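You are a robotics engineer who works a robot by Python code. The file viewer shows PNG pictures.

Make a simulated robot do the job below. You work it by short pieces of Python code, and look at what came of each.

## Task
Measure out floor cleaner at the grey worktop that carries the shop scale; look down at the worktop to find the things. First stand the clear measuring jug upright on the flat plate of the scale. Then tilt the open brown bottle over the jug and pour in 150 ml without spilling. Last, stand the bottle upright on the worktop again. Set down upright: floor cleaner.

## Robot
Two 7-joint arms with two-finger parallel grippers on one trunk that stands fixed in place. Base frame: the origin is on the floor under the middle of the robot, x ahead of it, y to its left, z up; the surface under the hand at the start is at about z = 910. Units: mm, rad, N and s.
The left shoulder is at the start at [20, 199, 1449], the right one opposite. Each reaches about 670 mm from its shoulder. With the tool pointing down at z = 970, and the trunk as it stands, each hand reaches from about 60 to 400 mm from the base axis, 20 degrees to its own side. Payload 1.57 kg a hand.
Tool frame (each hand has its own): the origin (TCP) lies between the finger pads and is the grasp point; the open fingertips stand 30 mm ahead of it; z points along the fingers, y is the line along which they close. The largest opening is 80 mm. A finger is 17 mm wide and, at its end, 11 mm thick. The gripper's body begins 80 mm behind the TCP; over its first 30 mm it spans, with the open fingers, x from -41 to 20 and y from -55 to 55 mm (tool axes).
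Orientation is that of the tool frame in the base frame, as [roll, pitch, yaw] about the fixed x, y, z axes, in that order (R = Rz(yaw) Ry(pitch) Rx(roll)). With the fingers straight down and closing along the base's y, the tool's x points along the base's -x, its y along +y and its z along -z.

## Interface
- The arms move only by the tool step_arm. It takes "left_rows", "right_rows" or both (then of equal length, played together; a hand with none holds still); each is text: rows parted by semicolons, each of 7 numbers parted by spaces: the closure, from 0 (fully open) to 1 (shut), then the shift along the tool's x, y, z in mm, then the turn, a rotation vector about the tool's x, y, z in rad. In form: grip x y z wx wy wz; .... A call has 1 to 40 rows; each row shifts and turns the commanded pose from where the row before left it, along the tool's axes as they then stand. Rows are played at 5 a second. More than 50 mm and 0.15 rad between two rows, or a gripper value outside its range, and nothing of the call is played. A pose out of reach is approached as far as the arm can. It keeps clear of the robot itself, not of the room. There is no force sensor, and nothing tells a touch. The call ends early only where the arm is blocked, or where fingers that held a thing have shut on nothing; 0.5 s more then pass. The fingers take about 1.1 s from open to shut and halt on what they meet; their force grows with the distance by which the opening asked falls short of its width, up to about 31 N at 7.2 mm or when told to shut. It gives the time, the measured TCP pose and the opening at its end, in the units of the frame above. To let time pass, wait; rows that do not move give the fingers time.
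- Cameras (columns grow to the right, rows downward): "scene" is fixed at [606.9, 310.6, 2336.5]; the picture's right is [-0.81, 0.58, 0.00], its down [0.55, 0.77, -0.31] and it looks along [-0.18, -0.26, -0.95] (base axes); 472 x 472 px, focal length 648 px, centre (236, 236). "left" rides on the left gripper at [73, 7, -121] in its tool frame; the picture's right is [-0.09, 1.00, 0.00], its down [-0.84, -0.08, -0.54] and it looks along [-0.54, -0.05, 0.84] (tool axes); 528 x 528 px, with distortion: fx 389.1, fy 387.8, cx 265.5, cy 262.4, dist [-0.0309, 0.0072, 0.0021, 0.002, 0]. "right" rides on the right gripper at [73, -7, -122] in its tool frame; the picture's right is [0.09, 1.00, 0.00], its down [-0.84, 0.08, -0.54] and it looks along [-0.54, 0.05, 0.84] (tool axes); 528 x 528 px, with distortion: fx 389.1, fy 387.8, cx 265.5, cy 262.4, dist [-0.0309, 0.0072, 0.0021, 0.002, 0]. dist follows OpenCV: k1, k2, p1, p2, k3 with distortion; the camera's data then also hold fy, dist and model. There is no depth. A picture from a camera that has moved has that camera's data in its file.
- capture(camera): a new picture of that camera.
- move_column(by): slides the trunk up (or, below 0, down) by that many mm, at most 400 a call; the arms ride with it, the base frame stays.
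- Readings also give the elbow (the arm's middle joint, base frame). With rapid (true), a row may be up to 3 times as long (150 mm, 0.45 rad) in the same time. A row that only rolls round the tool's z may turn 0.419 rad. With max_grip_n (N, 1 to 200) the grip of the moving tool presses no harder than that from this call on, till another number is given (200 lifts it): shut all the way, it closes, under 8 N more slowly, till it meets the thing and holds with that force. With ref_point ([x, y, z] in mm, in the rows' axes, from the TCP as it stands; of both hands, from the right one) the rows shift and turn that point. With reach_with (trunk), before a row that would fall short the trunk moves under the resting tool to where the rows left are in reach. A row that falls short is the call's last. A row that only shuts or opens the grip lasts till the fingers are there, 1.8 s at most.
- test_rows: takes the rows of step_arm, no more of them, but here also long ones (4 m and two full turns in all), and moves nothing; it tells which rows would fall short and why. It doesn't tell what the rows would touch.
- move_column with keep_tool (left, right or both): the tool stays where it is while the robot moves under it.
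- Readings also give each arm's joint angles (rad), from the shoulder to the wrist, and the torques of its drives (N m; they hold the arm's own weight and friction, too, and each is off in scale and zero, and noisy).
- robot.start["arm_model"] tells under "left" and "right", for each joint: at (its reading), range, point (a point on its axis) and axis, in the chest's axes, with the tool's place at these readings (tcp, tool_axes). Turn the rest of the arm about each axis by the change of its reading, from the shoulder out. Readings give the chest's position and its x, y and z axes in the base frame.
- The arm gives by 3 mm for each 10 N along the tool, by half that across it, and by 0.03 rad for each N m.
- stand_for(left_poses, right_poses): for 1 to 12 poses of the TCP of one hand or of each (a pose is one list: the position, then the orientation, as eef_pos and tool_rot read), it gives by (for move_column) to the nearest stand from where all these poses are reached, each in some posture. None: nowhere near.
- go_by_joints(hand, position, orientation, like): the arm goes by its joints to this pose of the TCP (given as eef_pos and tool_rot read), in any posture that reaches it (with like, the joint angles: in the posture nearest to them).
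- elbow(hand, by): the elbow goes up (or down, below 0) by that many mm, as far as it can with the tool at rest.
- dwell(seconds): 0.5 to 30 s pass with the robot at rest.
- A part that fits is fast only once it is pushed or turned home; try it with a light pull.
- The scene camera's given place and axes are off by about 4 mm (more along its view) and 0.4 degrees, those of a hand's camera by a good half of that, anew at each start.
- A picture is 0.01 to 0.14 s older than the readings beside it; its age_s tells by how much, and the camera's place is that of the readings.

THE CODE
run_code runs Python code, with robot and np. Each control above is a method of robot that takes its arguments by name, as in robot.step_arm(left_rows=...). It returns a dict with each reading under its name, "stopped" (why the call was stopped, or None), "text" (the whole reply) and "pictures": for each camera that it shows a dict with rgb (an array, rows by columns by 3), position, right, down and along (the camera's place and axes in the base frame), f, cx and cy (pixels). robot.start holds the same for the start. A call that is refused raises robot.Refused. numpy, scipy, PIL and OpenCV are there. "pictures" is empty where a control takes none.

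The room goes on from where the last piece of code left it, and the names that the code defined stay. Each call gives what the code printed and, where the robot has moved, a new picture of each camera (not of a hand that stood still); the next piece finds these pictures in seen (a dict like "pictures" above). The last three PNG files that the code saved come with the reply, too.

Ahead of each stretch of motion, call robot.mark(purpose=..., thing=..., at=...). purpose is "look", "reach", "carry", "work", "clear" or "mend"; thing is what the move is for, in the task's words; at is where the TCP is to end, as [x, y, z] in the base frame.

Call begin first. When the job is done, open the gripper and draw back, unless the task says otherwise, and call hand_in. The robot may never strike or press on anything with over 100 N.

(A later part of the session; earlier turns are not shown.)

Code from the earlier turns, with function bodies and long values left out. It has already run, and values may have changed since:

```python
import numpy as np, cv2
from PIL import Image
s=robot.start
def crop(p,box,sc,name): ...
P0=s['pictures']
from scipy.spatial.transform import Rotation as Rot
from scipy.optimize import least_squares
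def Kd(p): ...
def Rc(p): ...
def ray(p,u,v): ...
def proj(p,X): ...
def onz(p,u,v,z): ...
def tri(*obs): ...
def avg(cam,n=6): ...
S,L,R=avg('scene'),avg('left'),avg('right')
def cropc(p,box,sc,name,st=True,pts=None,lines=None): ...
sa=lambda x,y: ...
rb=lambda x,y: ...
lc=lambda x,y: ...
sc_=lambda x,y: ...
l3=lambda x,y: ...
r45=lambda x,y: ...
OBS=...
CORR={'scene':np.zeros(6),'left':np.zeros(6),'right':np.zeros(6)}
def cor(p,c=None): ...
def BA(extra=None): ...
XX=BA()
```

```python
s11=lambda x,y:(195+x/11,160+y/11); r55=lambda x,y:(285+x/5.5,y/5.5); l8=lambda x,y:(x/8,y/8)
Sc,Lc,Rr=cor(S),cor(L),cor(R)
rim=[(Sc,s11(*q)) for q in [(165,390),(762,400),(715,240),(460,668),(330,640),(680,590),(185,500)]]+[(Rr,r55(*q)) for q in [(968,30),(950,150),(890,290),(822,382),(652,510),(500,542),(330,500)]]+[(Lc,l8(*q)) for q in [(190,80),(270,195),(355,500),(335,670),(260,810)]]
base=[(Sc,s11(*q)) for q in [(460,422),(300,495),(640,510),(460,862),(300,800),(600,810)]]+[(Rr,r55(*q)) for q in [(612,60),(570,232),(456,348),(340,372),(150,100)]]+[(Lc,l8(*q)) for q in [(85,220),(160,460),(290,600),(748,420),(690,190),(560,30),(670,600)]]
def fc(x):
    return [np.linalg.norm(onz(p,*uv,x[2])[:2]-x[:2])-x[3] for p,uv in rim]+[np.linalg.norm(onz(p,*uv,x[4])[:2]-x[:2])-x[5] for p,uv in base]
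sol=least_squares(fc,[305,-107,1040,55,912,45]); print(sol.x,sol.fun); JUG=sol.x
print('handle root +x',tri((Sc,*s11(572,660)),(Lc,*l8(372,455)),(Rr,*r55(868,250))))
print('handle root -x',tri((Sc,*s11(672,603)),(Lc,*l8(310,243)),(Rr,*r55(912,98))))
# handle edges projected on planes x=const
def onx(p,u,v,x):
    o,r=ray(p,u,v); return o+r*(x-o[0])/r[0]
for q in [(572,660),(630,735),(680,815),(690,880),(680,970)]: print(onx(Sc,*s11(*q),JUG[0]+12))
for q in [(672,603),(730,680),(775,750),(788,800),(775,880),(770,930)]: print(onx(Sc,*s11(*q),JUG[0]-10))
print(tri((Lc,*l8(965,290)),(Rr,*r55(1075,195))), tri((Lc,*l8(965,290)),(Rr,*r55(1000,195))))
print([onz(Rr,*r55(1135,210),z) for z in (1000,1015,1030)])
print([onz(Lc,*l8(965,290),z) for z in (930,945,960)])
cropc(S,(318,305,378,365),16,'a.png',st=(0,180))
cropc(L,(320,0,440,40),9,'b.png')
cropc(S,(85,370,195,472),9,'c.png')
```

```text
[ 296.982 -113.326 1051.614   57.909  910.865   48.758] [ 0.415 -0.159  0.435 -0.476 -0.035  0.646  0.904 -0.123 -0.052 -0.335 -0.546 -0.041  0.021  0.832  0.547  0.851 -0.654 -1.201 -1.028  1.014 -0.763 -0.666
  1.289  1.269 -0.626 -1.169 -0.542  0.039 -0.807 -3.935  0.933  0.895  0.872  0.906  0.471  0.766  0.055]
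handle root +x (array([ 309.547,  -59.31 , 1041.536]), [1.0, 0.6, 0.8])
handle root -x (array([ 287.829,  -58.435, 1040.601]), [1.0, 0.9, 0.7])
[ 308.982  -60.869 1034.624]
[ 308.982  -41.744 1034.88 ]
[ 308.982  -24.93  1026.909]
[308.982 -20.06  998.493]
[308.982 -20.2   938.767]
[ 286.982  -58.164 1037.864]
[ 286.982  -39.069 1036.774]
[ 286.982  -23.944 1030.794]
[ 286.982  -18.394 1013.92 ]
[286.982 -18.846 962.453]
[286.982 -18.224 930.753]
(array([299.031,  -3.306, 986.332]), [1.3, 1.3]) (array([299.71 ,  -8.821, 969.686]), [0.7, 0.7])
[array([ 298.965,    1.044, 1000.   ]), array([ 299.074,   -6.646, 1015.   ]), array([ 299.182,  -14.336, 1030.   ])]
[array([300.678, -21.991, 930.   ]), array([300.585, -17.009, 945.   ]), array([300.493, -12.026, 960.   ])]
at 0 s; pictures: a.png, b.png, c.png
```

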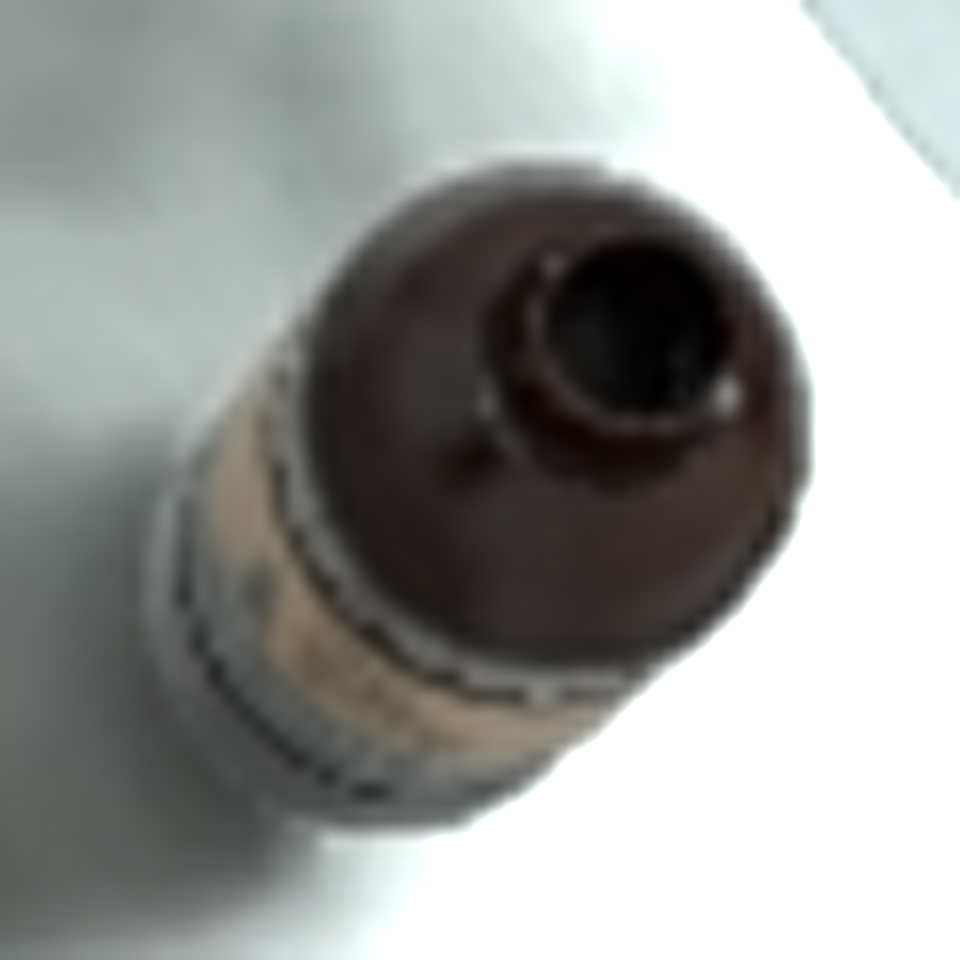

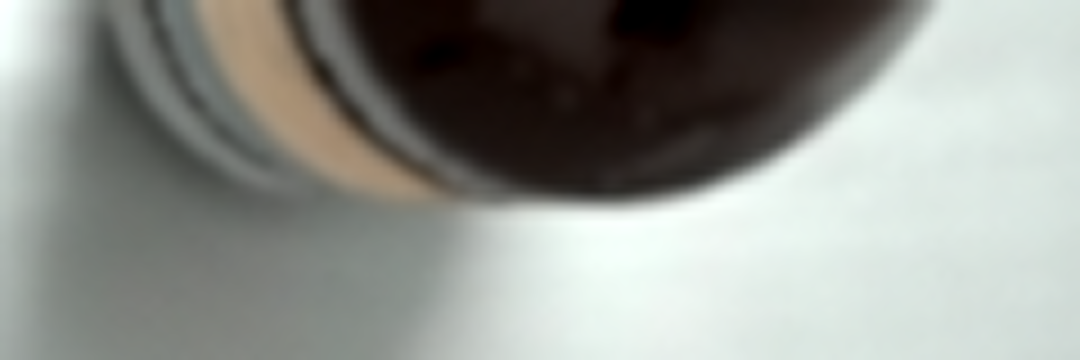

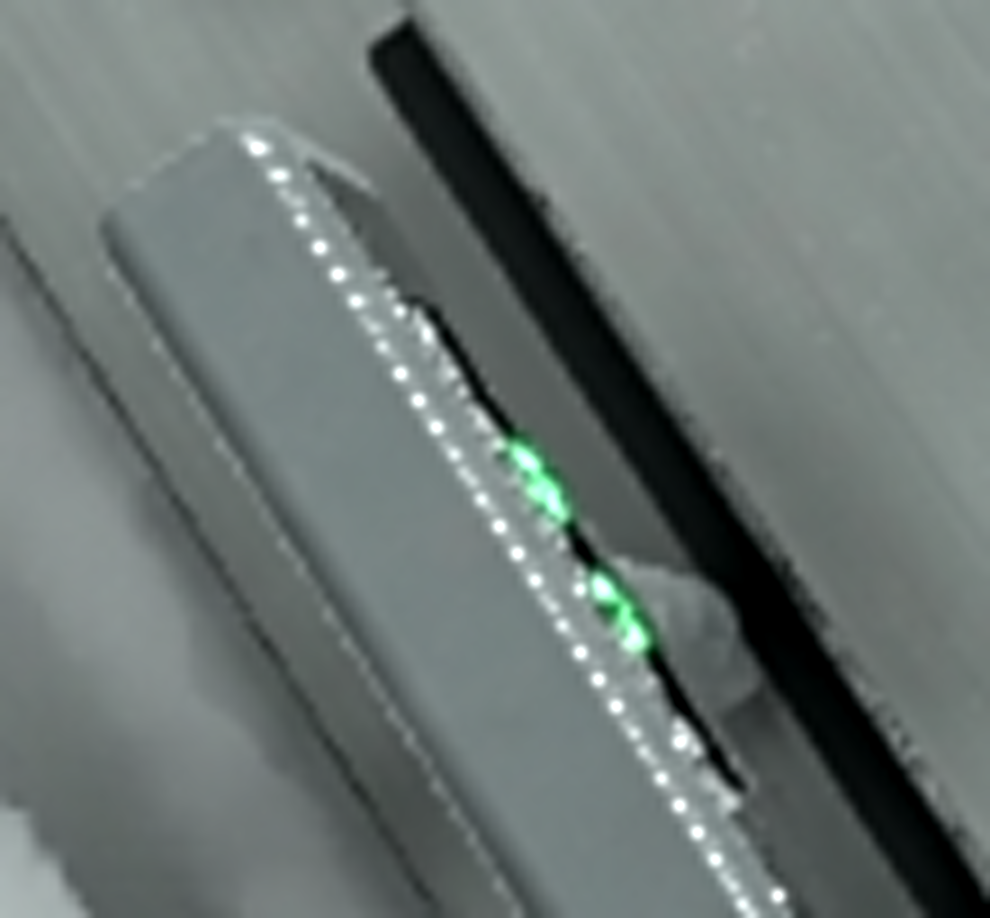

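```python
s16=lambda x,y:(318+x/16,305+y/16); l9=lambda x,y:(320+x/9,y/9)
lt=[(Sc,s16(*q)) for q in [(305,400),(330,520),(420,620),(560,668),(640,665)]]+[(Lc,l9(*q)) for q in [(335,5),(400,115),(500,185)]]
lb=[(Sc,s16(*q)) for q in [(145,570),(190,730),(390,838)]]+[(Lc,l9(*q)) for q in [(105,10),(175,125),(265,190)]]
sh=[(Sc,s16(*q)) for q in [(550,160),(720,225),(812,420),(780,545)]]+[(Lc,l9(*q)) for q in [(620,207),(780,155),(930,10)]]
def fb(x):
    r=[]
    for pts,z in((lt,x[3]),(lb,x[4]),(sh,x[5])): r+=[np.linalg.norm(onz(p,*uv,z)[:2]-x[:2])-x[2] for p,uv in pts]
    r+=list(onz(Sc,*s16(637,330),x[6])[:2]-x[:2]); return r
sol=least_squares(fb,[280,258,32,1020,930,1050,1100]);print(sol.x,sol.fun); BOT=sol.x
print('mouth dia',np.linalg.norm(onz(Sc,*s16(530,330),BOT[6])-onz(Sc,*s16(745,330),BOT[6])))
def ony(p,u,v,y):
    o,r=ray(p,u,v); return o+r*(y-o[1])/r[1]
print('display',ony(Sc,85+582/9,370+545/9,203.5),[onx(Sc,85+582/9,370+545/9,x) for x in (680,690,700)])
print('post',onz(Sc,85+745/9,370+650/9,990), ony(Lc,*l3(495,960),203.5),ony(Lc,*l3(535,1195),203.5))
print('head corner',[onx(Sc,85+250/9,370+125/9,x) for x in (680,690,700)])
AM=s['arm_model']
def fk(h,q,ch=None):
    m=AM[h]; T=np.eye(4); pts=[]
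    for i in range(7):
        a=np.array(m['axis'][i]);a=a/np.linalg.norm(a);p=np.array(m['point'][i])
        pts.append(T[:3,:3]@p+T[:3,3])
        Ri=cv2.Rodrigues(a*(q[i]-m['at'][i]))[0]; Ti=np.eye(4);Ti[:3,:3]=Ri;Ti[:3,3]=p-Ri@p; T=T@Ti
    ch=np.array([0,0,1450.]) if ch is None else np.array([0,0,ch])
    return T[:3,:3]@m['tcp']+T[:3,3]+ch, T[:3,:3]@np.array(m['tool_axes']).T, np.array(pts)+ch
for h in('left','right'):
    print(fk(h,s[h+'_joint angles']))
    pts=fk(h,s[h+'_joint angles'])[2]; print(np.linalg.norm(pts[3]-pts[1]),np.linalg.norm(pts[5]-pts[3]))
```

```text
[ 279.427  257.319   32.276 1053.602  908.169 1050.773 1107.558] [-0.726 -0.039 -0.167 -0.168  0.477  0.46   0.34   0.008 -0.234 -0.183  0.408  0.26  -0.477  0.677 -0.104  0.294 -0.166 -0.617 -0.089 -0.132  0.178 -0.022
  0.139]
mouth dia 25.733137553750556
display [ 694.348  203.5   1279.398] [array([ 680.   ,  220.473, 1450.063]), array([ 690.   ,  208.643, 1331.112]), array([ 700.   ,  196.813, 1212.162])]
post [701.665 214.197 990.   ] [696.557 203.5   999.854] [ 709.584  203.5   1132.511]
head corner [array([ 680.   ,  156.249, 1529.187]), array([ 690.   ,  135.825, 1420.825]), array([ 700.   ,  115.4  , 1312.463])]
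(array([ 367.585,  142.751, 1331.277]), array([[-1.   , -0.001, -0.002],
       [-0.001,  1.   , -0.001],
       [ 0.002, -0.001, -1.   ]]), array([[  20.   ,  137.8  , 1450.   ],
       [  20.   ,  198.9  , 1450.   ],
       [  81.979,  234.933, 1446.262],
       [ 239.046,  298.617, 1448.767],
       [ 295.626,  257.896, 1477.422],
       [ 368.034,  142.902, 1541.277],
       [ 367.869,  142.84 , 1486.277]]))
240.67858231076883 222.35840567550528
(array([ 375.457, -203.898, 1290.663]), array([[-1.   ,  0.002,  0.   ],
       [ 0.002,  1.   , -0.001],
       [-0.   , -0.001, -1.   ]]), array([[  20.   , -137.8  , 1450.   ],
       [  20.   , -198.9  , 1450.   ],
       [  73.376, -245.728, 1439.406],
       [ 215.029, -337.404, 1424.126],
       [ 279.945, -305.945, 1446.139],
       [ 375.397, -203.807, 1500.663],
       [ 375.486, -203.857, 1445.663]]))
240.60211996650514 222.31515835843513
at 0 s; pictures: none, as the robot has not moved
```

```python
def Rt(yaw,pitch,up=True):
    y,p=np.radians([yaw,pitch]); z=np.array([np.cos(y)*np.cos(p),np.sin(y)*np.cos(p),-np.sin(p)]); x=np.array([np.cos(y)*np.sin(p),np.sin(y)*np.sin(p),np.cos(p)])
    if not up: x=-x
    return np.c_[x,np.cross(z,x),z]
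Rx=lambda d:Rot.from_euler('x',d,degrees=True).as_matrix(); Rz=lambda d:Rot.from_euler('z',d,degrees=True).as_matrix()
rpy=lambda M:Rot.from_matrix(M).as_euler('xyz')
def pose(r,h): return np.array(r[h+'_eef_pos'],float),Rot.from_euler('xyz',r[h+'_tool_rot']).as_matrix()
def rows(p0,ps,g):
    out=[];p,M=p0; g=np.broadcast_to(g,len(ps))
    for (q,N),gi in zip(ps,g):
        d=M.T@(np.array(q)-p); w=Rot.from_matrix(M.T@N).as_rotvec()
        out.append('%.3f %.3f %.3f %.3f %.5f %.5f %.5f'%(gi,*d,*w)); p,M=np.array(q,float),N
    return '; '.join(out)
def ik(h,p,M,q0,ch):
    rg=np.array(AM[h]['range']); q0=np.clip(q0,rg[:,0]+1e-3,rg[:,1]-1e-3); mid=rg.mean(1); half=(rg[:,1]-rg[:,0])/2
    def f(q):
        a,b,pts=fk(h,q,ch); return np.r_[a-p,300*Rot.from_matrix(b.T@M).as_rotvec(),1.0*(q-q0),0.5*((q-mid)/half)**4]
    so=least_squares(f,q0,bounds=(rg[:,0],rg[:,1])); return so.x,np.linalg.norm(so.fun[:6])
A=np.array
plan=[(A([300,40,1060]),Rt(-91,45)),(A([299,-16,1000]),Rt(-91,45)),(A([310,0,1140]),Rt(-85,45)),(A([465,195,1140]),Rt(0,45)),(A([465,195,1100]),Rt(0,45)),
(A([400,200,1170]),Rt(0,40)),(A([200,257,1150]),Rt(0,25)),(A([200,257,1010]),Rt(0,15)),(A([279,257,985]),Rt(0,15)),(A([285,257,1120]),Rt(0,15)),(A([560,320,1140]),Rt(0,15)),(A([560,335,1160]),Rx(60)@Rt(0,15)),(A([560,340,1195]),Rx(95)@Rt(0,15))]
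print(robot.test_rows(left_rows=rows(pose(s,'left'),plan,0))['text'])
print(robot.stand_for(left_poses=[list(map(float,[*p,*rpy(M)])) for p,M in plan[1:]])['text'])
from scipy.spatial.transform import Slerp
def sim(h,p0,plan,q,ch,n=5):
    pp,MM=p0
    for p,M in plan:
        sl=Slerp([0,1],Rot.from_matrix([MM,M]))
        for t in np.linspace(0,1,n+1)[1:]: q,e=ik(h,pp+(p-pp)*t,sl(t).as_matrix(),q,ch)
        pts=fk(h,q,ch)[2]; print(np.round(p),q,round(e,1),'elbow',pts[3].round(),'wrist',pts[5].round()); pp,MM=p,M
    return q
sim('left',(pose(s,'left')[0]-[0,0,100],pose(s,'left')[1]),plan,A(s['left_joint angles']),1350)
```

```text
every row is in reach
by: 0.0
[ 300   40 1060] [ 0.804  0.812 -1.176  1.867  1.58  -0.927  2.318] 0.0 elbow [ 158.  356. 1231.] wrist [ 303.  188. 1208.]
[ 299  -16 1000] [ 0.725  0.561 -1.255  1.639  1.419 -0.826  2.31 ] 0.0 elbow [ 169.  305. 1194.] wrist [ 302.  132. 1148.]
[ 310    0 1140] [ 0.94   0.701 -1.067  2.026  1.432 -1.079  2.775] 0.0 elbow [ 187.  336. 1244.] wrist [ 297.  148. 1289.]
[ 465  195 1140] [ 0.45  -0.144  0.094  1.945 -0.104 -1.596  3.002] 0.0 elbow [ 147.  167. 1148.] wrist [ 317.  195. 1289.]
[ 465  195 1100] [ 0.365 -0.228  0.171  1.884 -0.136 -1.428  2.91 ] 0.0 elbow [ 128.  149. 1141.] wrist [ 317.  195. 1249.]
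[ 400  200 1170] [ 0.279 -0.239  0.129  2.363 -0.125 -1.738  2.879] 0.0 elbow [ 109.  145. 1133.] wrist [ 239.  200. 1305.]
[ 200  257 1150] [-1.152 -0.141  0.611  2.513  1.625 -0.548  1.912] 55.3 elbow [-190.  180. 1233.] wrist [  -3.  289. 1181.]
[ 200  257 1010] [-0.901 -0.292  0.49   2.004  2.02  -0.628  1.124] 0.0 elbow [-148.  142. 1187.] wrist [  -3.  257. 1064.]
[279 257 985] [-0.658 -0.081  0.309  1.839  1.997 -0.348  1.17 ] 0.0 elbow [-106.  188. 1146.] wrist [  76.  257. 1039.]
[ 285  257 1120] [-0.943  0.683  0.065  2.502  2.364  0.515  1.309] 0.0 elbow [-114.  351. 1220.] wrist [  82.  257. 1174.]
[ 560  320 1140] [ 0.921  0.944 -1.225  1.362  2.862  0.381  1.63 ] 0.0 elbow [ 153.  378. 1260.] wrist [ 357.  320. 1194.]
[ 560  335 1160] [ 1.123  0.906 -1.574  1.407  2.7    0.79   0.936] 0.0 elbow [ 172.  371. 1277.] wrist [ 357.  288. 1187.]
[ 560  340 1195] [ 1.142  0.908 -1.592  1.421  2.555  0.9    0.445] 0.0 elbow [ 172.  371. 1280.] wrist [ 357.  286. 1190.]
at 0 s; pictures: scene
```

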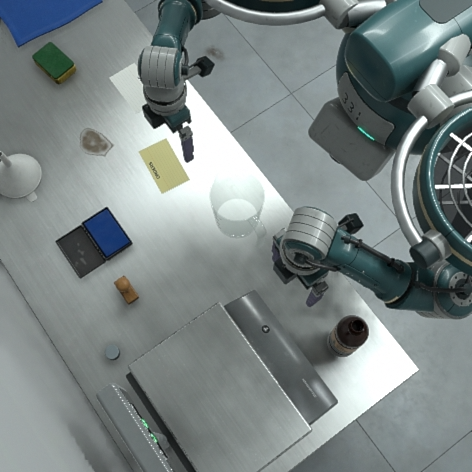

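```python
from scipy.interpolate import PchipInterpolator, CubicSpline
def timed(fn,v=40,w=0.12,acc=3,n=600):
    "fn(u in 0..1)->(p,M); rows with ease in/out"
    us=np.linspace(0,1,n); P=[fn(u) for u in us]
    ds=[max(np.linalg.norm(P[i+1][0]-P[i][0])/v,Rot.from_matrix(P[i][1].T@P[i+1][1]).magnitude()/w,1e-9) for i in range(n-1)]
    c=np.r_[0,np.cumsum(ds)]; N=2
    while True:
        sp=np.array([min(1,(i+.6)/acc,(N-i-.4)/acc) for i in range(N)])
        if sp.sum()>=c[-1]: break
        N+=1
    return [fn(u) for u in np.interp(np.cumsum(sp)/sp.sum()*c[-1],c,us)]
def spl(W,ts=None):
    "W rows: x y z yaw pitch [tilt]"
    W=np.array([list(w)+[0]*(6-len(w)) for w in W],float)
    if ts is None:
        d=np.sqrt(np.linalg.norm(np.diff(W[:,:3],axis=0),axis=1)**2+np.linalg.norm(np.diff(W[:,3:],axis=0)*3,axis=1)**2); ts=np.r_[0,np.cumsum(d)]/d.sum()
    f=PchipInterpolator(ts,W)
    def fn(u):
        w=f(u); return w[:3],Rx(w[5])@Rt(w[3],w[4])
    return fn
CMD={h:pose(s,h) for h in('left','right')}; LAST=s
def go(h,ps,g,test=True,quiet=False,**k):
    global LAST
    txt=rows(CMD[h],ps,g)
    if test:
        t=robot.test_rows(**{h+'_rows':txt})['text']
        if 'every row is in reach' not in t: print('NOT PLAYED',t); return None
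    r=robot.step_arm(**{h+'_rows':txt},**k); LAST=r; CMD[h]=(A(ps[-1][0],float),ps[-1][1])
    p,M=pose(r,h)
    if not quiet or r['stopped']: print(len(ps),'rows; stopped',r['stopped'],'t',r['time_s'],'pos',p,'err',p-CMD[h][0],Rot.from_matrix(M@CMD[h][1].T).as_rotvec(),'open',r[h+'_opening'],'\n q',r[h+'_joint angles'],'tau',r[h+'_joint torques'],'elbow',r[h+'_elbow'],'chest',r['chest position'])
    return r
sim('left',pose(s,'left'),plan,A(s['left_joint angles']),1450)
GJ=A([299.4,-16,1002.]); MJ=Rt(-91.4,45); pre=GJ-75*MJ[:,2]
ps=timed(spl([[*CMD['left'][0],-180,90],[308,85,1125,-103,52],[*pre,-91.4,45]]))
robot.mark(purpose='reach',thing='clear measuring jug',at=GJ.tolist())
r=go('left',ps,np.linspace(0.03,0.3,len(ps))); print(r['text'],r['pictures'].keys())
```

```text
[ 300   40 1060] [ 0.596  0.646 -1.157  1.505  1.582 -0.833  1.967] 0.0 elbow [ 144.  324. 1286.] wrist [ 303.  188. 1208.]
[ 299  -16 1000] [ 0.555  0.34  -1.183  1.118  1.563 -0.75   1.802] 0.0 elbow [ 151.  256. 1257.] wrist [ 302.  132. 1148.]
[ 310    0 1140] [ 0.688  0.638 -1.102  1.816  1.314 -0.923  2.515] 0.0 elbow [ 160.  323. 1298.] wrist [ 297.  148. 1289.]
[ 465  195 1140] [ 0.252 -0.135  0.11   1.736 -0.064 -1.192  3.002] 0.0 elbow [ 105.  170. 1227.] wrist [ 317.  195. 1289.]
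[ 465  195 1100] [ 0.235 -0.226  0.227  1.599 -0.081 -1.014  2.873] 0.0 elbow [ 100.  151. 1228.] wrist [ 317.  195. 1249.]
[ 400  200 1170] [-0.014 -0.24   0.156  2.164 -0.029 -1.255  2.866] 0.0 elbow [  43.  146. 1216.] wrist [ 239.  200. 1305.]
[ 200  257 1150] [-1.152  0.024  0.287  2.385  1.191 -0.216  2.168] 0.0 elbow [-188.  212. 1330.] wrist [  10.  257. 1239.]
[ 200  257 1010] [-0.637  0.51  -0.471  1.362  0.893  0.843  2.749] 0.0 elbow [ -89.  305. 1264.] wrist [  -3.  257. 1064.]
[279 257 985] [-0.283  0.497 -0.655  1.112  1.037  0.799  2.757] 0.0 elbow [ -21.  299. 1235.] wrist [  76.  257. 1039.]
[ 285  257 1120] [-0.69   0.756 -0.329  2.025  1.687  0.603  2.014] 0.0 elbow [ -75.  357. 1295.] wrist [  82.  257. 1174.]
[ 560  320 1140] [ 0.522  0.457 -0.366  0.86   2.147 -0.044  1.571] 0.0 elbow [ 150.  296. 1272.] wrist [ 357.  320. 1194.]
[ 560  335 1160] [ 0.579  0.513 -0.717  0.906  1.893  0.432  1.07 ] 0.0 elbow [ 155.  301. 1279.] wrist [ 357.  288. 1187.]
[ 560  340 1195] [ 0.594  0.538 -0.78   0.935  1.762  0.581  0.635] 0.0 elbow [ 156.  306. 1282.] wrist [ 357.  286. 1190.]
18 rows; stopped None t 4.0 pos [ 300.    38.4 1056. ] err [-0.696  1.383  0.967] [ 0.001 -0.003 -0.001] open 57.1 
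 q [0.747, 0.667, -1.405, 1.487, 1.728, -0.689, 1.941] tau [6.81, 1.21, 3.38, 1.81, 0.3, 0.3, 0.02] elbow [161.5, 327.2, 1301.9] chest [0.1, -0.5, 1448.7]
time_s: 4.0
left_eef_pos: [300.0, 38.4, 1056.0]
left_tool_rot: [-3.138, -0.784, -1.599]
left_opening: 57.1
left_joint angles: [0.747, 0.667, -1.405, 1.487, 1.728, -0.689, 1.941]
left_joint torques: [6.81, 1.21, 3.38, 1.81, 0.3, 0.3, 0.02]
left_elbow: [161.5, 327.2, 1301.9]
right_eef_pos: [375.8, -203.3, 1290.1]
right_tool_rot: [3.141, 0.0, -3.141]
right_opening: 80.2
right_joint angles: [1.384, 0.714, -1.089, 1.595, -1.712, 1.93, -2.32]
right_joint torques: [10.15, 0.54, 5.74, 1.04, -0.04, 0.03, -0.06]
right_elbow: [213.9, -335.8, 1425.7]
left joints allow a turn about the tool's z of: [4.887, -1.745]
trunk travel left (down, up): [-824.0, 416.0]
chest position: [0.1, -0.5, 1448.7]
chest axes: [[1.0, 0.0, 0.0], [0.0, 1.0, -0.0001], [0.0, 0.0001, 1.0]] dict_keys([])
at 4 s; pictures: scene, left
```

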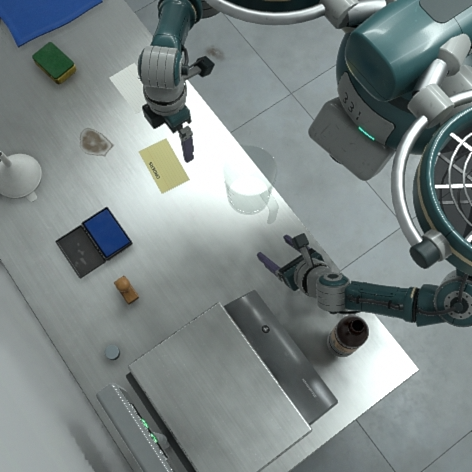

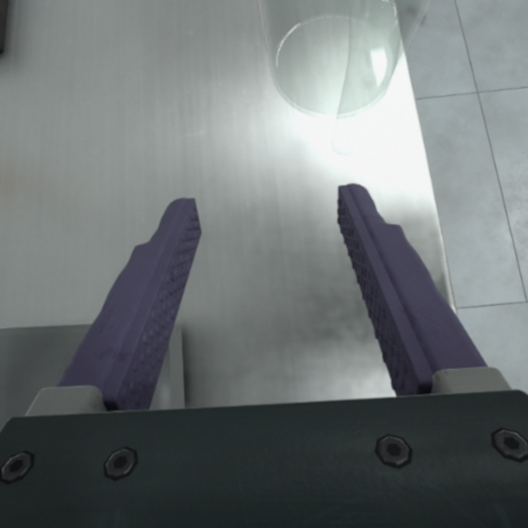

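```python
def snap(cam,n=4):
    p=avg(cam,n); p['cam']=cam; return p
print('closest fingertip y, z on the path',[(p+30*M[:,2]).round() for p,M in ps[-4:]])
S1,L1,R1=snap('scene'),snap('left'),snap('right')
cropc(S1,(210,135,300,235),11,'a.png',st=(150,255))
cropc(L1,(240,0,450,180),5.5,'b.png',st=(110,255))
cropc(R1,(200,0,528,150),3.5,'c.png')
```

```text
closest fingertip y, z on the path [array([ 302.,   55., 1082.]), array([ 301.,   34., 1056.]), array([ 300.,   21., 1040.]), array([ 300.,   16., 1034.])]
at 4 s; pictures: a.png, b.png, c.png
```

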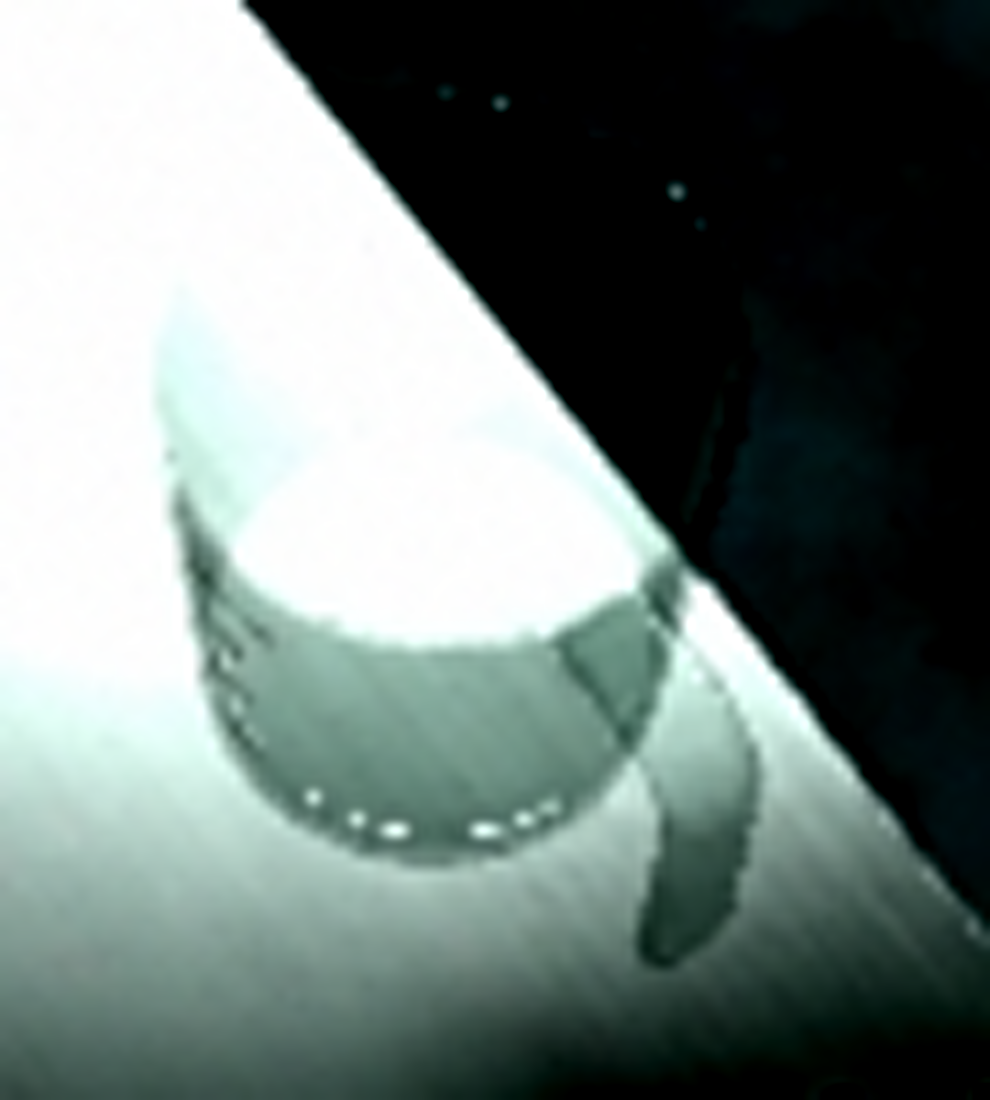

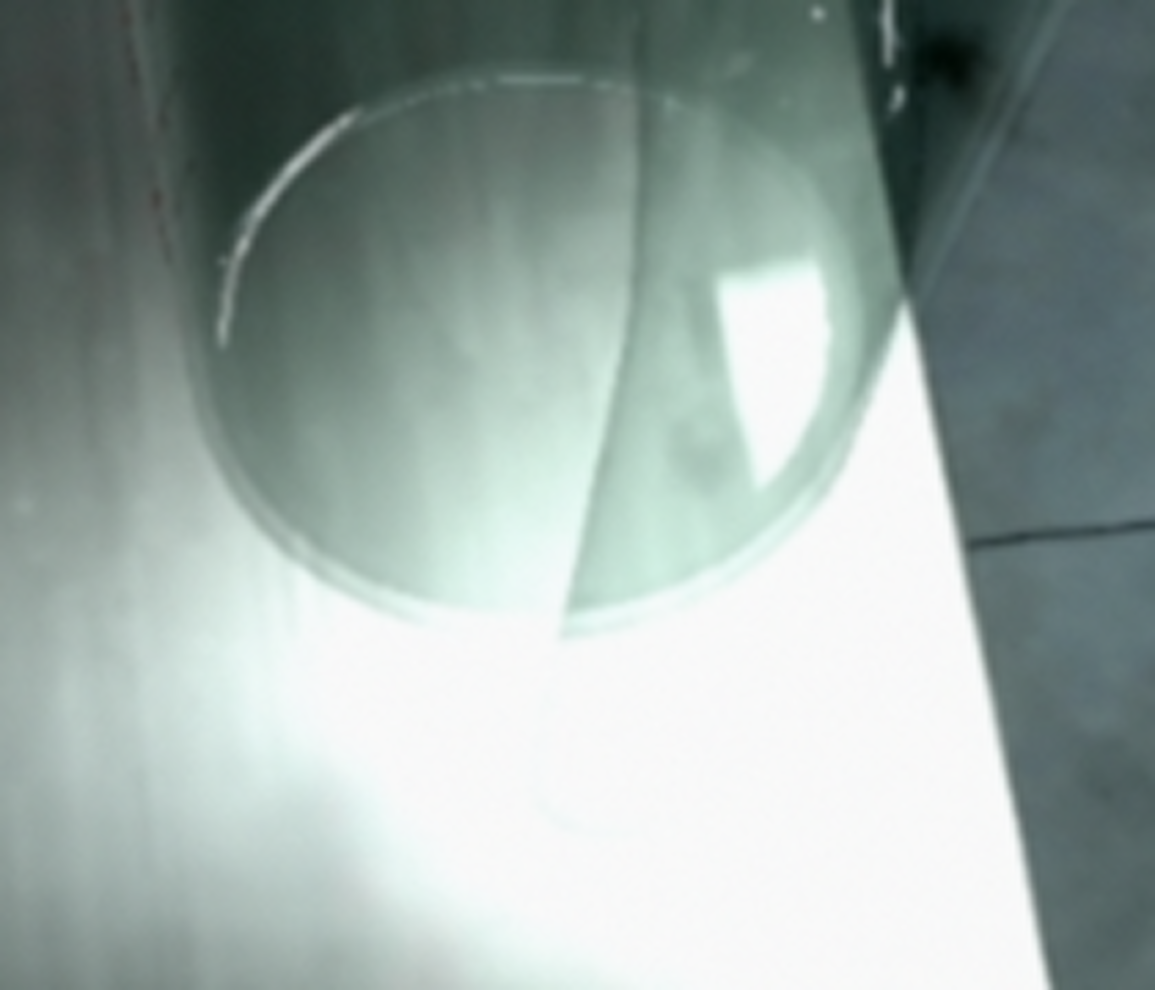

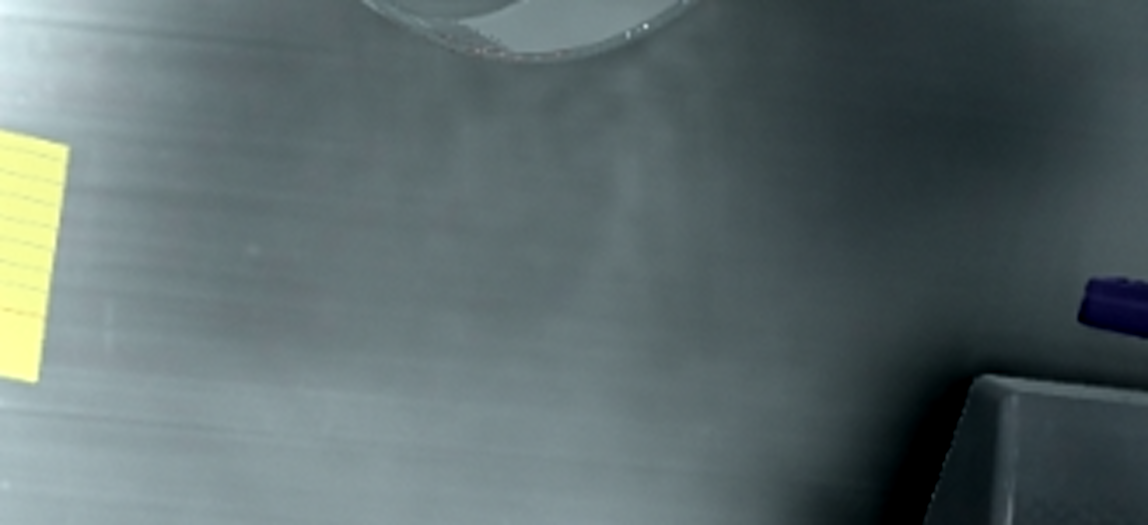

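```python
s11b=lambda x,y:(210+x/11,135+y/11); l55=lambda x,y:(240+x/5.5,y/5.5); r35=lambda x,y:(200+x/3.5,y/3.5)
Sc1,Lc1,Rc1=cor(S1),cor(L1),cor(R1)
rim=[(Sc1,s11b(*q)) for q in [(155,380),(752,350),(450,655),(300,615),(620,600),(178,480)]]+[(Rc1,r35(*q)) for q in [(365,2),(530,64),(690,3),(620,45)]]
base=[(Sc1,s11b(*q)) for q in [(430,868),(280,815),(590,800),(205,700),(660,690)]]+[(Lc1,l55(*q)) for q in [(197,420),(290,560),(420,625),(570,640),(720,590),(830,480),(540,62)]]
def fc(x):
    return [np.linalg.norm(onz(p,*uv,1051.6)[:2]-x[:2])-58 for p,uv in rim]+[np.linalg.norm(onz(p,*uv,x[2])[:2]-x[:2])-x[3] for p,uv in base]
sol=least_squares(fc,[250,-130,912,48]); print(sol.x,sol.fun); J1=sol.x
print('root',onz(Sc1,*s11b(555,648),1039),onz(Sc1,*s11b(640,592),1039))
# handle's +x edge in the left picture and in the scene picture, for several planes x
for x in (J1[0]+8,J1[0]+11,J1[0]+14):
    print('x',x)
    print(' L',[onx(Lc1,*l55(*q),x)[1:].round() for q in [(638,20),(640,150),(630,320),(598,480),(562,630),(538,760)]])
    print(' S',[onx(Sc1,*s11b(*q),x)[1:].round() for q in [(555,648),(620,735),(660,810),(660,850),(645,900),(640,950)]])
print(' S-',[onx(Sc1,*s11b(*q),J1[0]-10)[1:].round() for q in [(640,592),(710,665),(755,740),(760,800),(745,870),(730,925)]])
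cropc(L1,(300,0,430,180),5.5,'b.png',st=(235,255))
cropc(S1,(210,135,300,235),11,'a.png',st=(100,255))
```

```text
[ 238.309 -145.853  917.909   49.958] [-0.743  2.904  0.482 -0.262 -0.245 -1.151  3.36   0.879 -0.773  0.043  2.81   2.179  0.199  0.745  0.408 -1.915 -1.559 -1.348 -0.407 -0.237 -0.416 -0.459]
root [ 251.115  -91.23  1039.   ] [ 230.451  -91.058 1039.   ]
x 246.30859597515249
 L [array([ -88., 1030.]), array([ -80., 1024.]), array([ -72., 1011.]), array([-71., 988.]), array([-73., 959.]), array([-71., 931.])]
 S [array([ -97., 1021.]), array([ -75., 1019.]), array([ -60., 1008.]), array([-59., 989.]), array([-61., 955.]), array([-60., 926.])]
x 249.30859597515249
 L [array([ -78., 1040.]), array([ -70., 1034.]), array([ -63., 1023.]), array([ -62., 1001.]), array([-63., 974.]), array([-62., 948.])]
 S [array([ -93., 1032.]), array([ -72., 1030.]), array([ -57., 1019.]), array([ -56., 1000.]), array([-58., 966.]), array([-57., 937.])]
x 252.30859597515249
 L [array([ -67., 1050.]), array([ -60., 1045.]), array([ -53., 1034.]), array([ -53., 1014.]), array([-54., 988.]), array([-53., 965.])]
 S [array([ -90., 1043.]), array([ -68., 1041.]), array([ -54., 1030.]), array([ -53., 1011.]), array([-55., 978.]), array([-54., 949.])]
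 S- [array([ -93., 1032.]), array([ -71., 1038.]), array([ -55., 1030.]), array([ -51., 1006.]), array([-52., 965.]), array([-53., 928.])]
at 4 s; pictures: b.png, a.png
```

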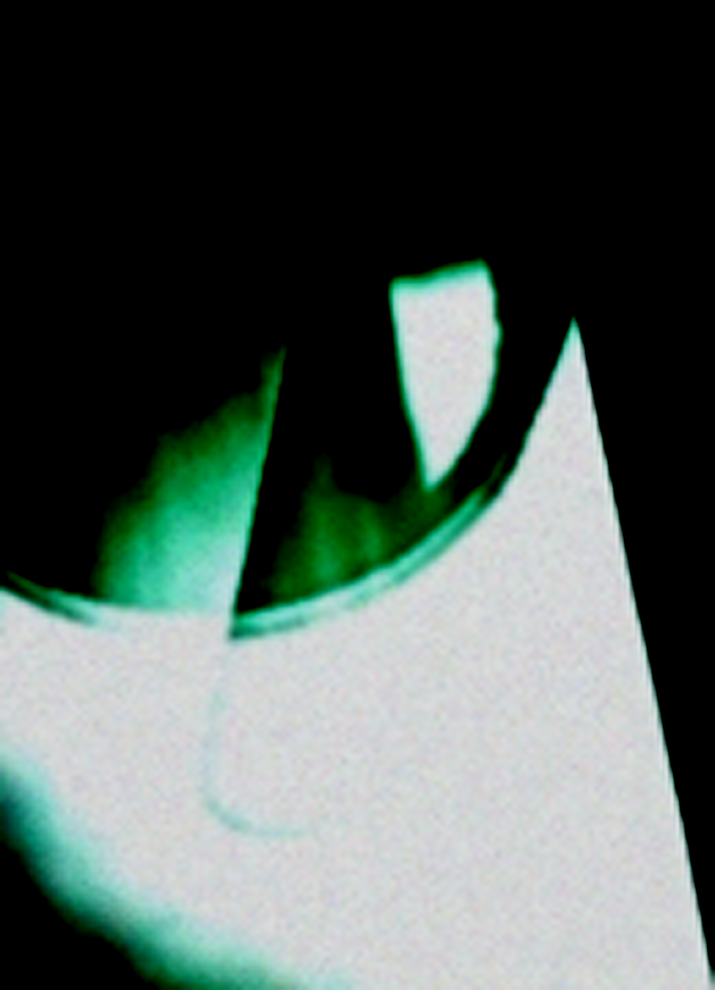

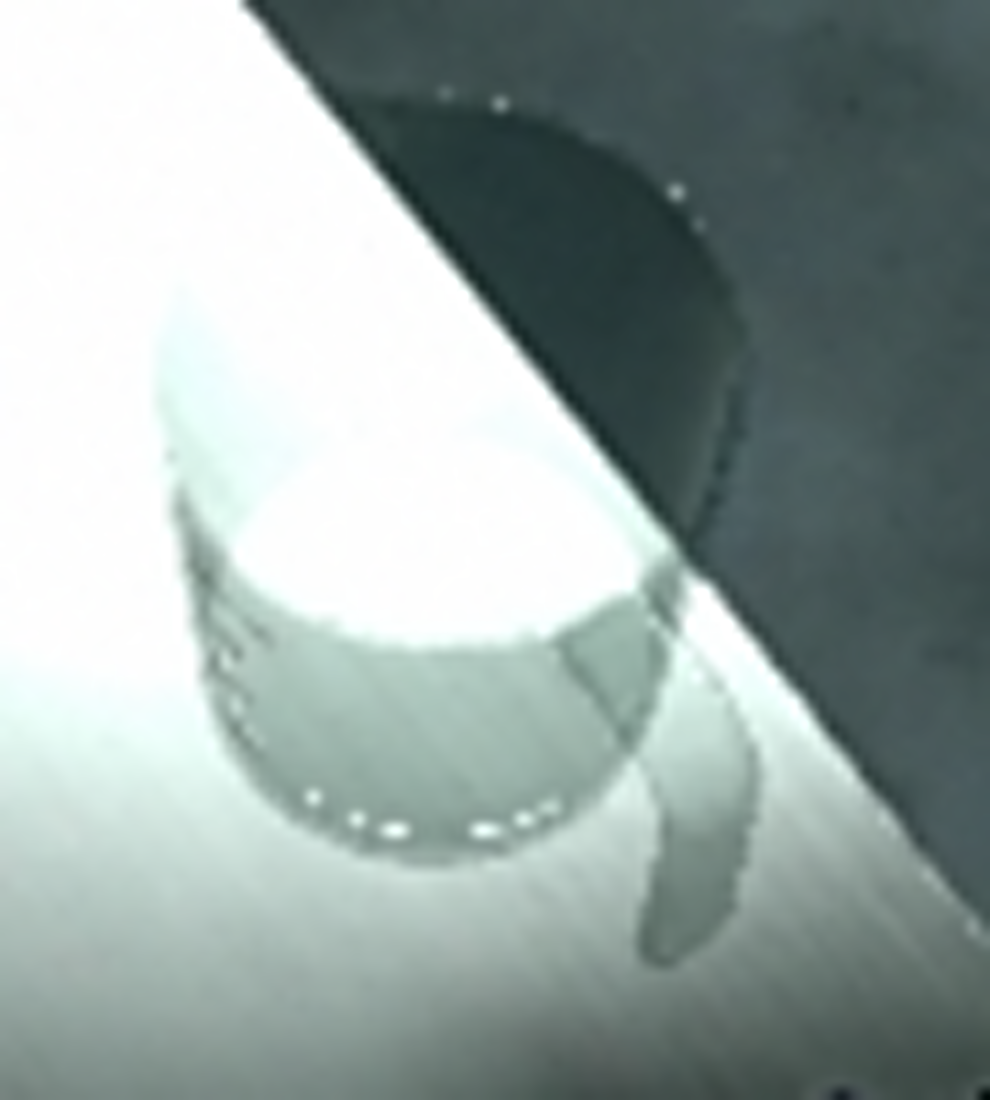

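```python
GJ=A([241.,-53,1000.]); pre=GJ-55*MJ[:,2]
ps=timed(spl([[*CMD['left'][0],-91.4,45],[*pre,-91.4,45],[*GJ,-91.4,45]]),v=20)
robot.mark(purpose='reach',thing='clear measuring jug',at=GJ.tolist())
r=go('left',ps,0.3)
S2,L2=snap('scene'),snap('left')
cropc(S2,(210,135,330,255),8,'a.png',st=(60,255))
cropc(L2,(100,0,440,420),2.5,'b.png',st=(60,255))
```

```text
10 rows; stopped None t 6.7 pos [ 241.4  -53.6 1000.9] err [ 0.4 -0.6  0.9] [-0.004 -0.002  0.002] open 57.1 
 q [0.632, 0.391, -1.557, 1.375, 1.401, -0.463, 2.222] tau [5.84, -1.04, 2.63, 1.59, 0.25, 0.33, -0.08] elbow [158.4, 267.4, 1263.7] chest [-0.4, -0.8, 1450.6]
at 7 s; pictures: scene, left, a.png, b.png
```

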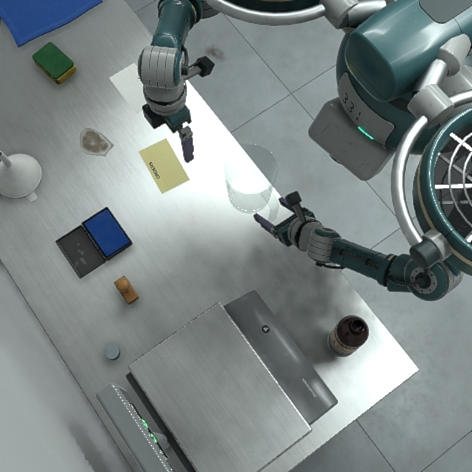

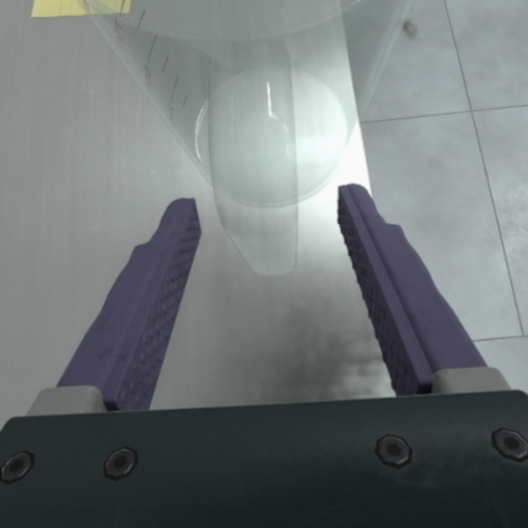

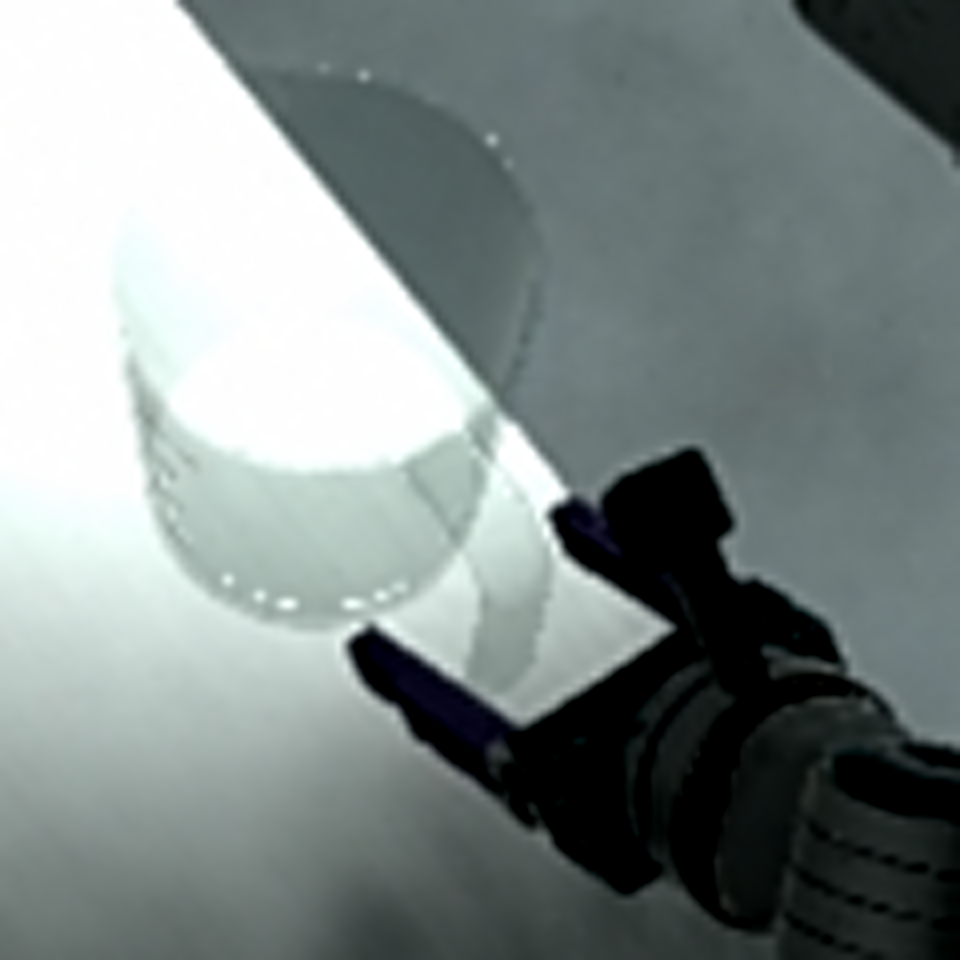

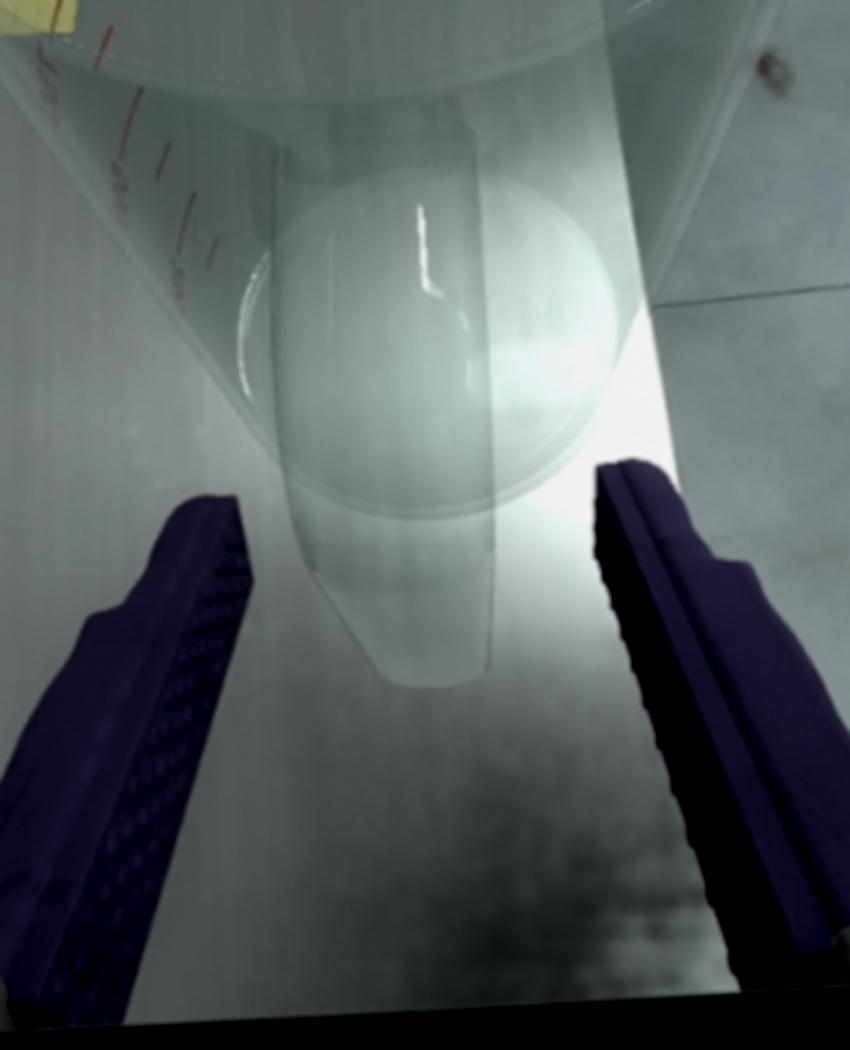

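```python
l25=lambda x,y:(100+x/2.5,y/2.5); Lc2=cor(L2)
print([onz(Lc2,*l25(*q),z).round(1) for q,z in [((275,140),1038),((478,130),1038),((312,568),1015),((495,550),1015),((385,678),945),((490,668),945),((300,103),1051.6),((420,520),913)]])
r=go('left',[CMD['left']],1.0,test=False)
L3=snap('left')
```

```text
[array([ 250.3, -101.5, 1038. ]), array([ 226.7,  -99.4, 1038. ]), array([ 252.4,  -56.1, 1015. ]), array([ 228.9,  -56.1, 1015. ]), array([249.8, -55.1, 945. ]), array([229. , -55.1, 945. ]), array([ 245.3,  -93.5, 1051.6]), array([241.1, -99.5, 913. ])]
1 rows; stopped None t 7.7 pos [ 241.4  -53.7 1000.9] err [ 0.4 -0.7  0.9] [-0.004 -0.002  0.002] open 21.7 
 q [0.632, 0.389, -1.557, 1.375, 1.401, -0.463, 2.222] tau [5.9, -0.69, 2.58, 2.19, 0.18, 0.34, -0.03] elbow [158.4, 267.4, 1263.7] chest [-0.4, -0.8, 1450.6]
at 8 s; pictures: scene, left
```

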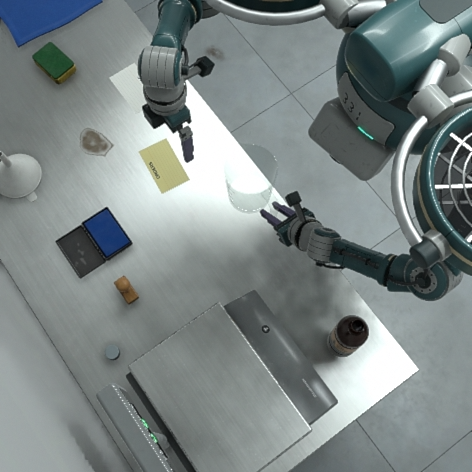

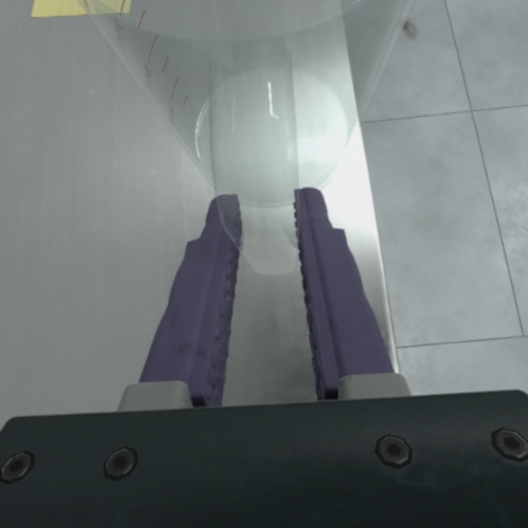

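```python
PJ=A([461.,180,1100])
W=[[*GJ,-91.4,45],[248,-52,1040,-91,45],[275,-32,1100,-82,45],[350,60,1145,-45,45],[440,165,1142,-5,45],[461,180,1120,0,45]]
fnJ=spl(W); 
print(robot.test_rows(left_rows=rows(CMD['left'],timed(fnJ,v=30,w=.1),1))['text'])
u1=0.12
ps=timed(lambda u:fnJ(u*u1),v=22,acc=2)
robot.mark(purpose='carry',thing='clear measuring jug',at=PJ.tolist())
r=go('left',ps,1.0)
L4=snap('left')
a=np.hstack([L3['rgb'][:300,60:440],L4['rgb'][:300,60:440]]); Image.fromarray(cv2.resize(a,None,fx=2,fy=2).astype(np.uint8)).save('a.png')
```

```text
every row is in reach
5 rows; stopped None t 9.3 pos [ 253.5  -48.6 1057.2] err [-0.128  0.772 -1.245] [ 0.001 -0.003 -0.002] open 21.6 
 q [0.717, 0.497, -1.506, 1.649, 1.206, -0.59, 2.541] tau [7.0, -1.42, 3.61, 2.36, 0.39, 0.85, -0.08] elbow [167.4, 289.1, 1277.8] chest [-0.4, -0.8, 1450.6]
at 9 s; pictures: scene, left, a.png
```

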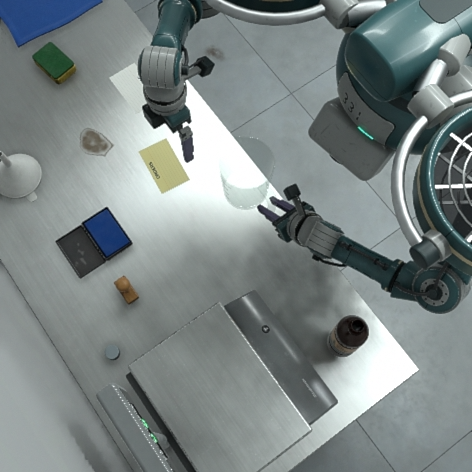

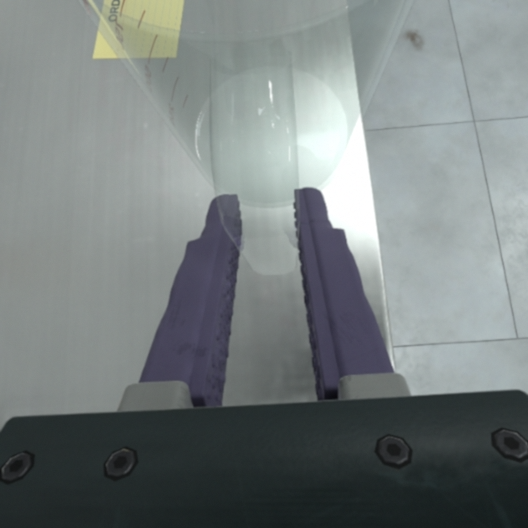

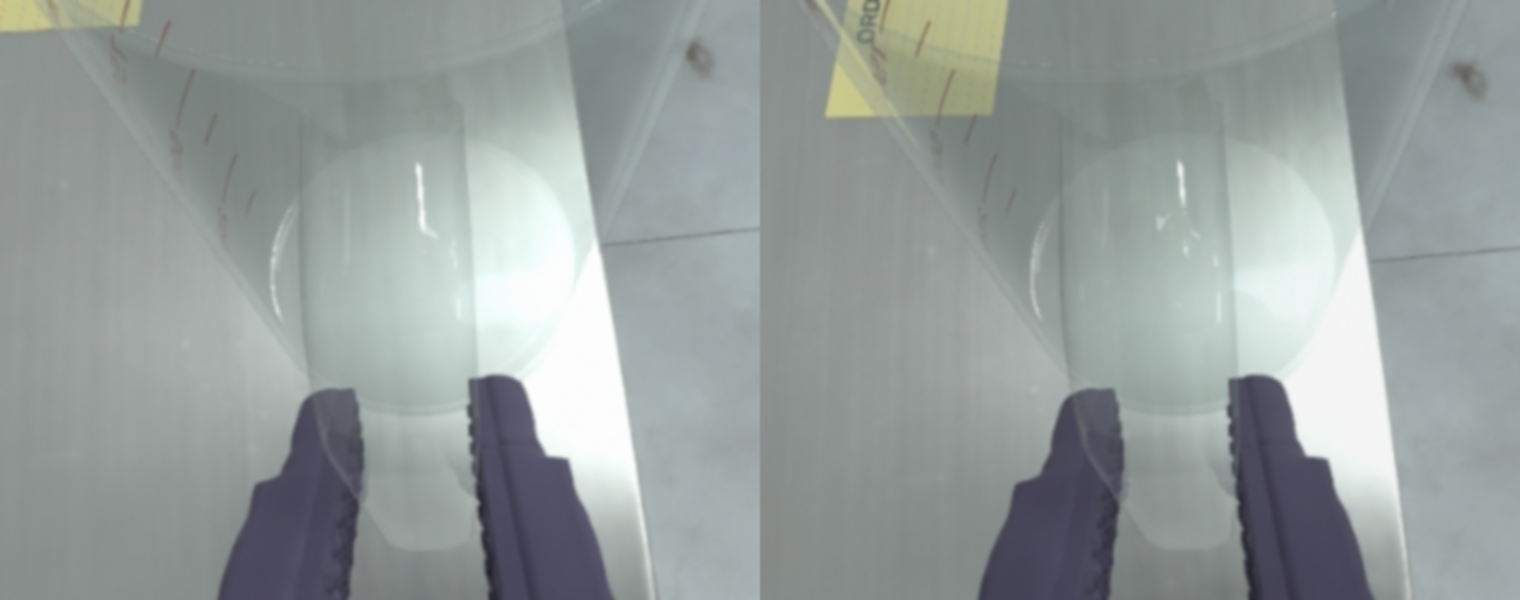

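```python
ps=timed(lambda u:fnJ(u1+u*(1-u1)),v=30,w=.1)
r=go('left',ps,1.0)
L5,S5,R5=snap('left'),snap('scene'),snap('right')
cropc(L5,(0,0,528,420),2.2,'a.png')
```

```text
20 rows; stopped None t 13.6 pos [ 459.7  180.2 1120.4] err [-1.3  0.2  0.4] [-0.006  0.    -0.   ] open 21.6 
 q [0.211, -0.18, 0.099, 1.7, -0.101, -1.112, 3.009] tau [6.72, -1.35, -1.39, 4.21, 0.1, 0.85, -0.05] elbow [95.1, 157.1, 1220.2] chest [-0.5, -0.8, 1450.5]
at 14 s; pictures: scene, left, a.png
```

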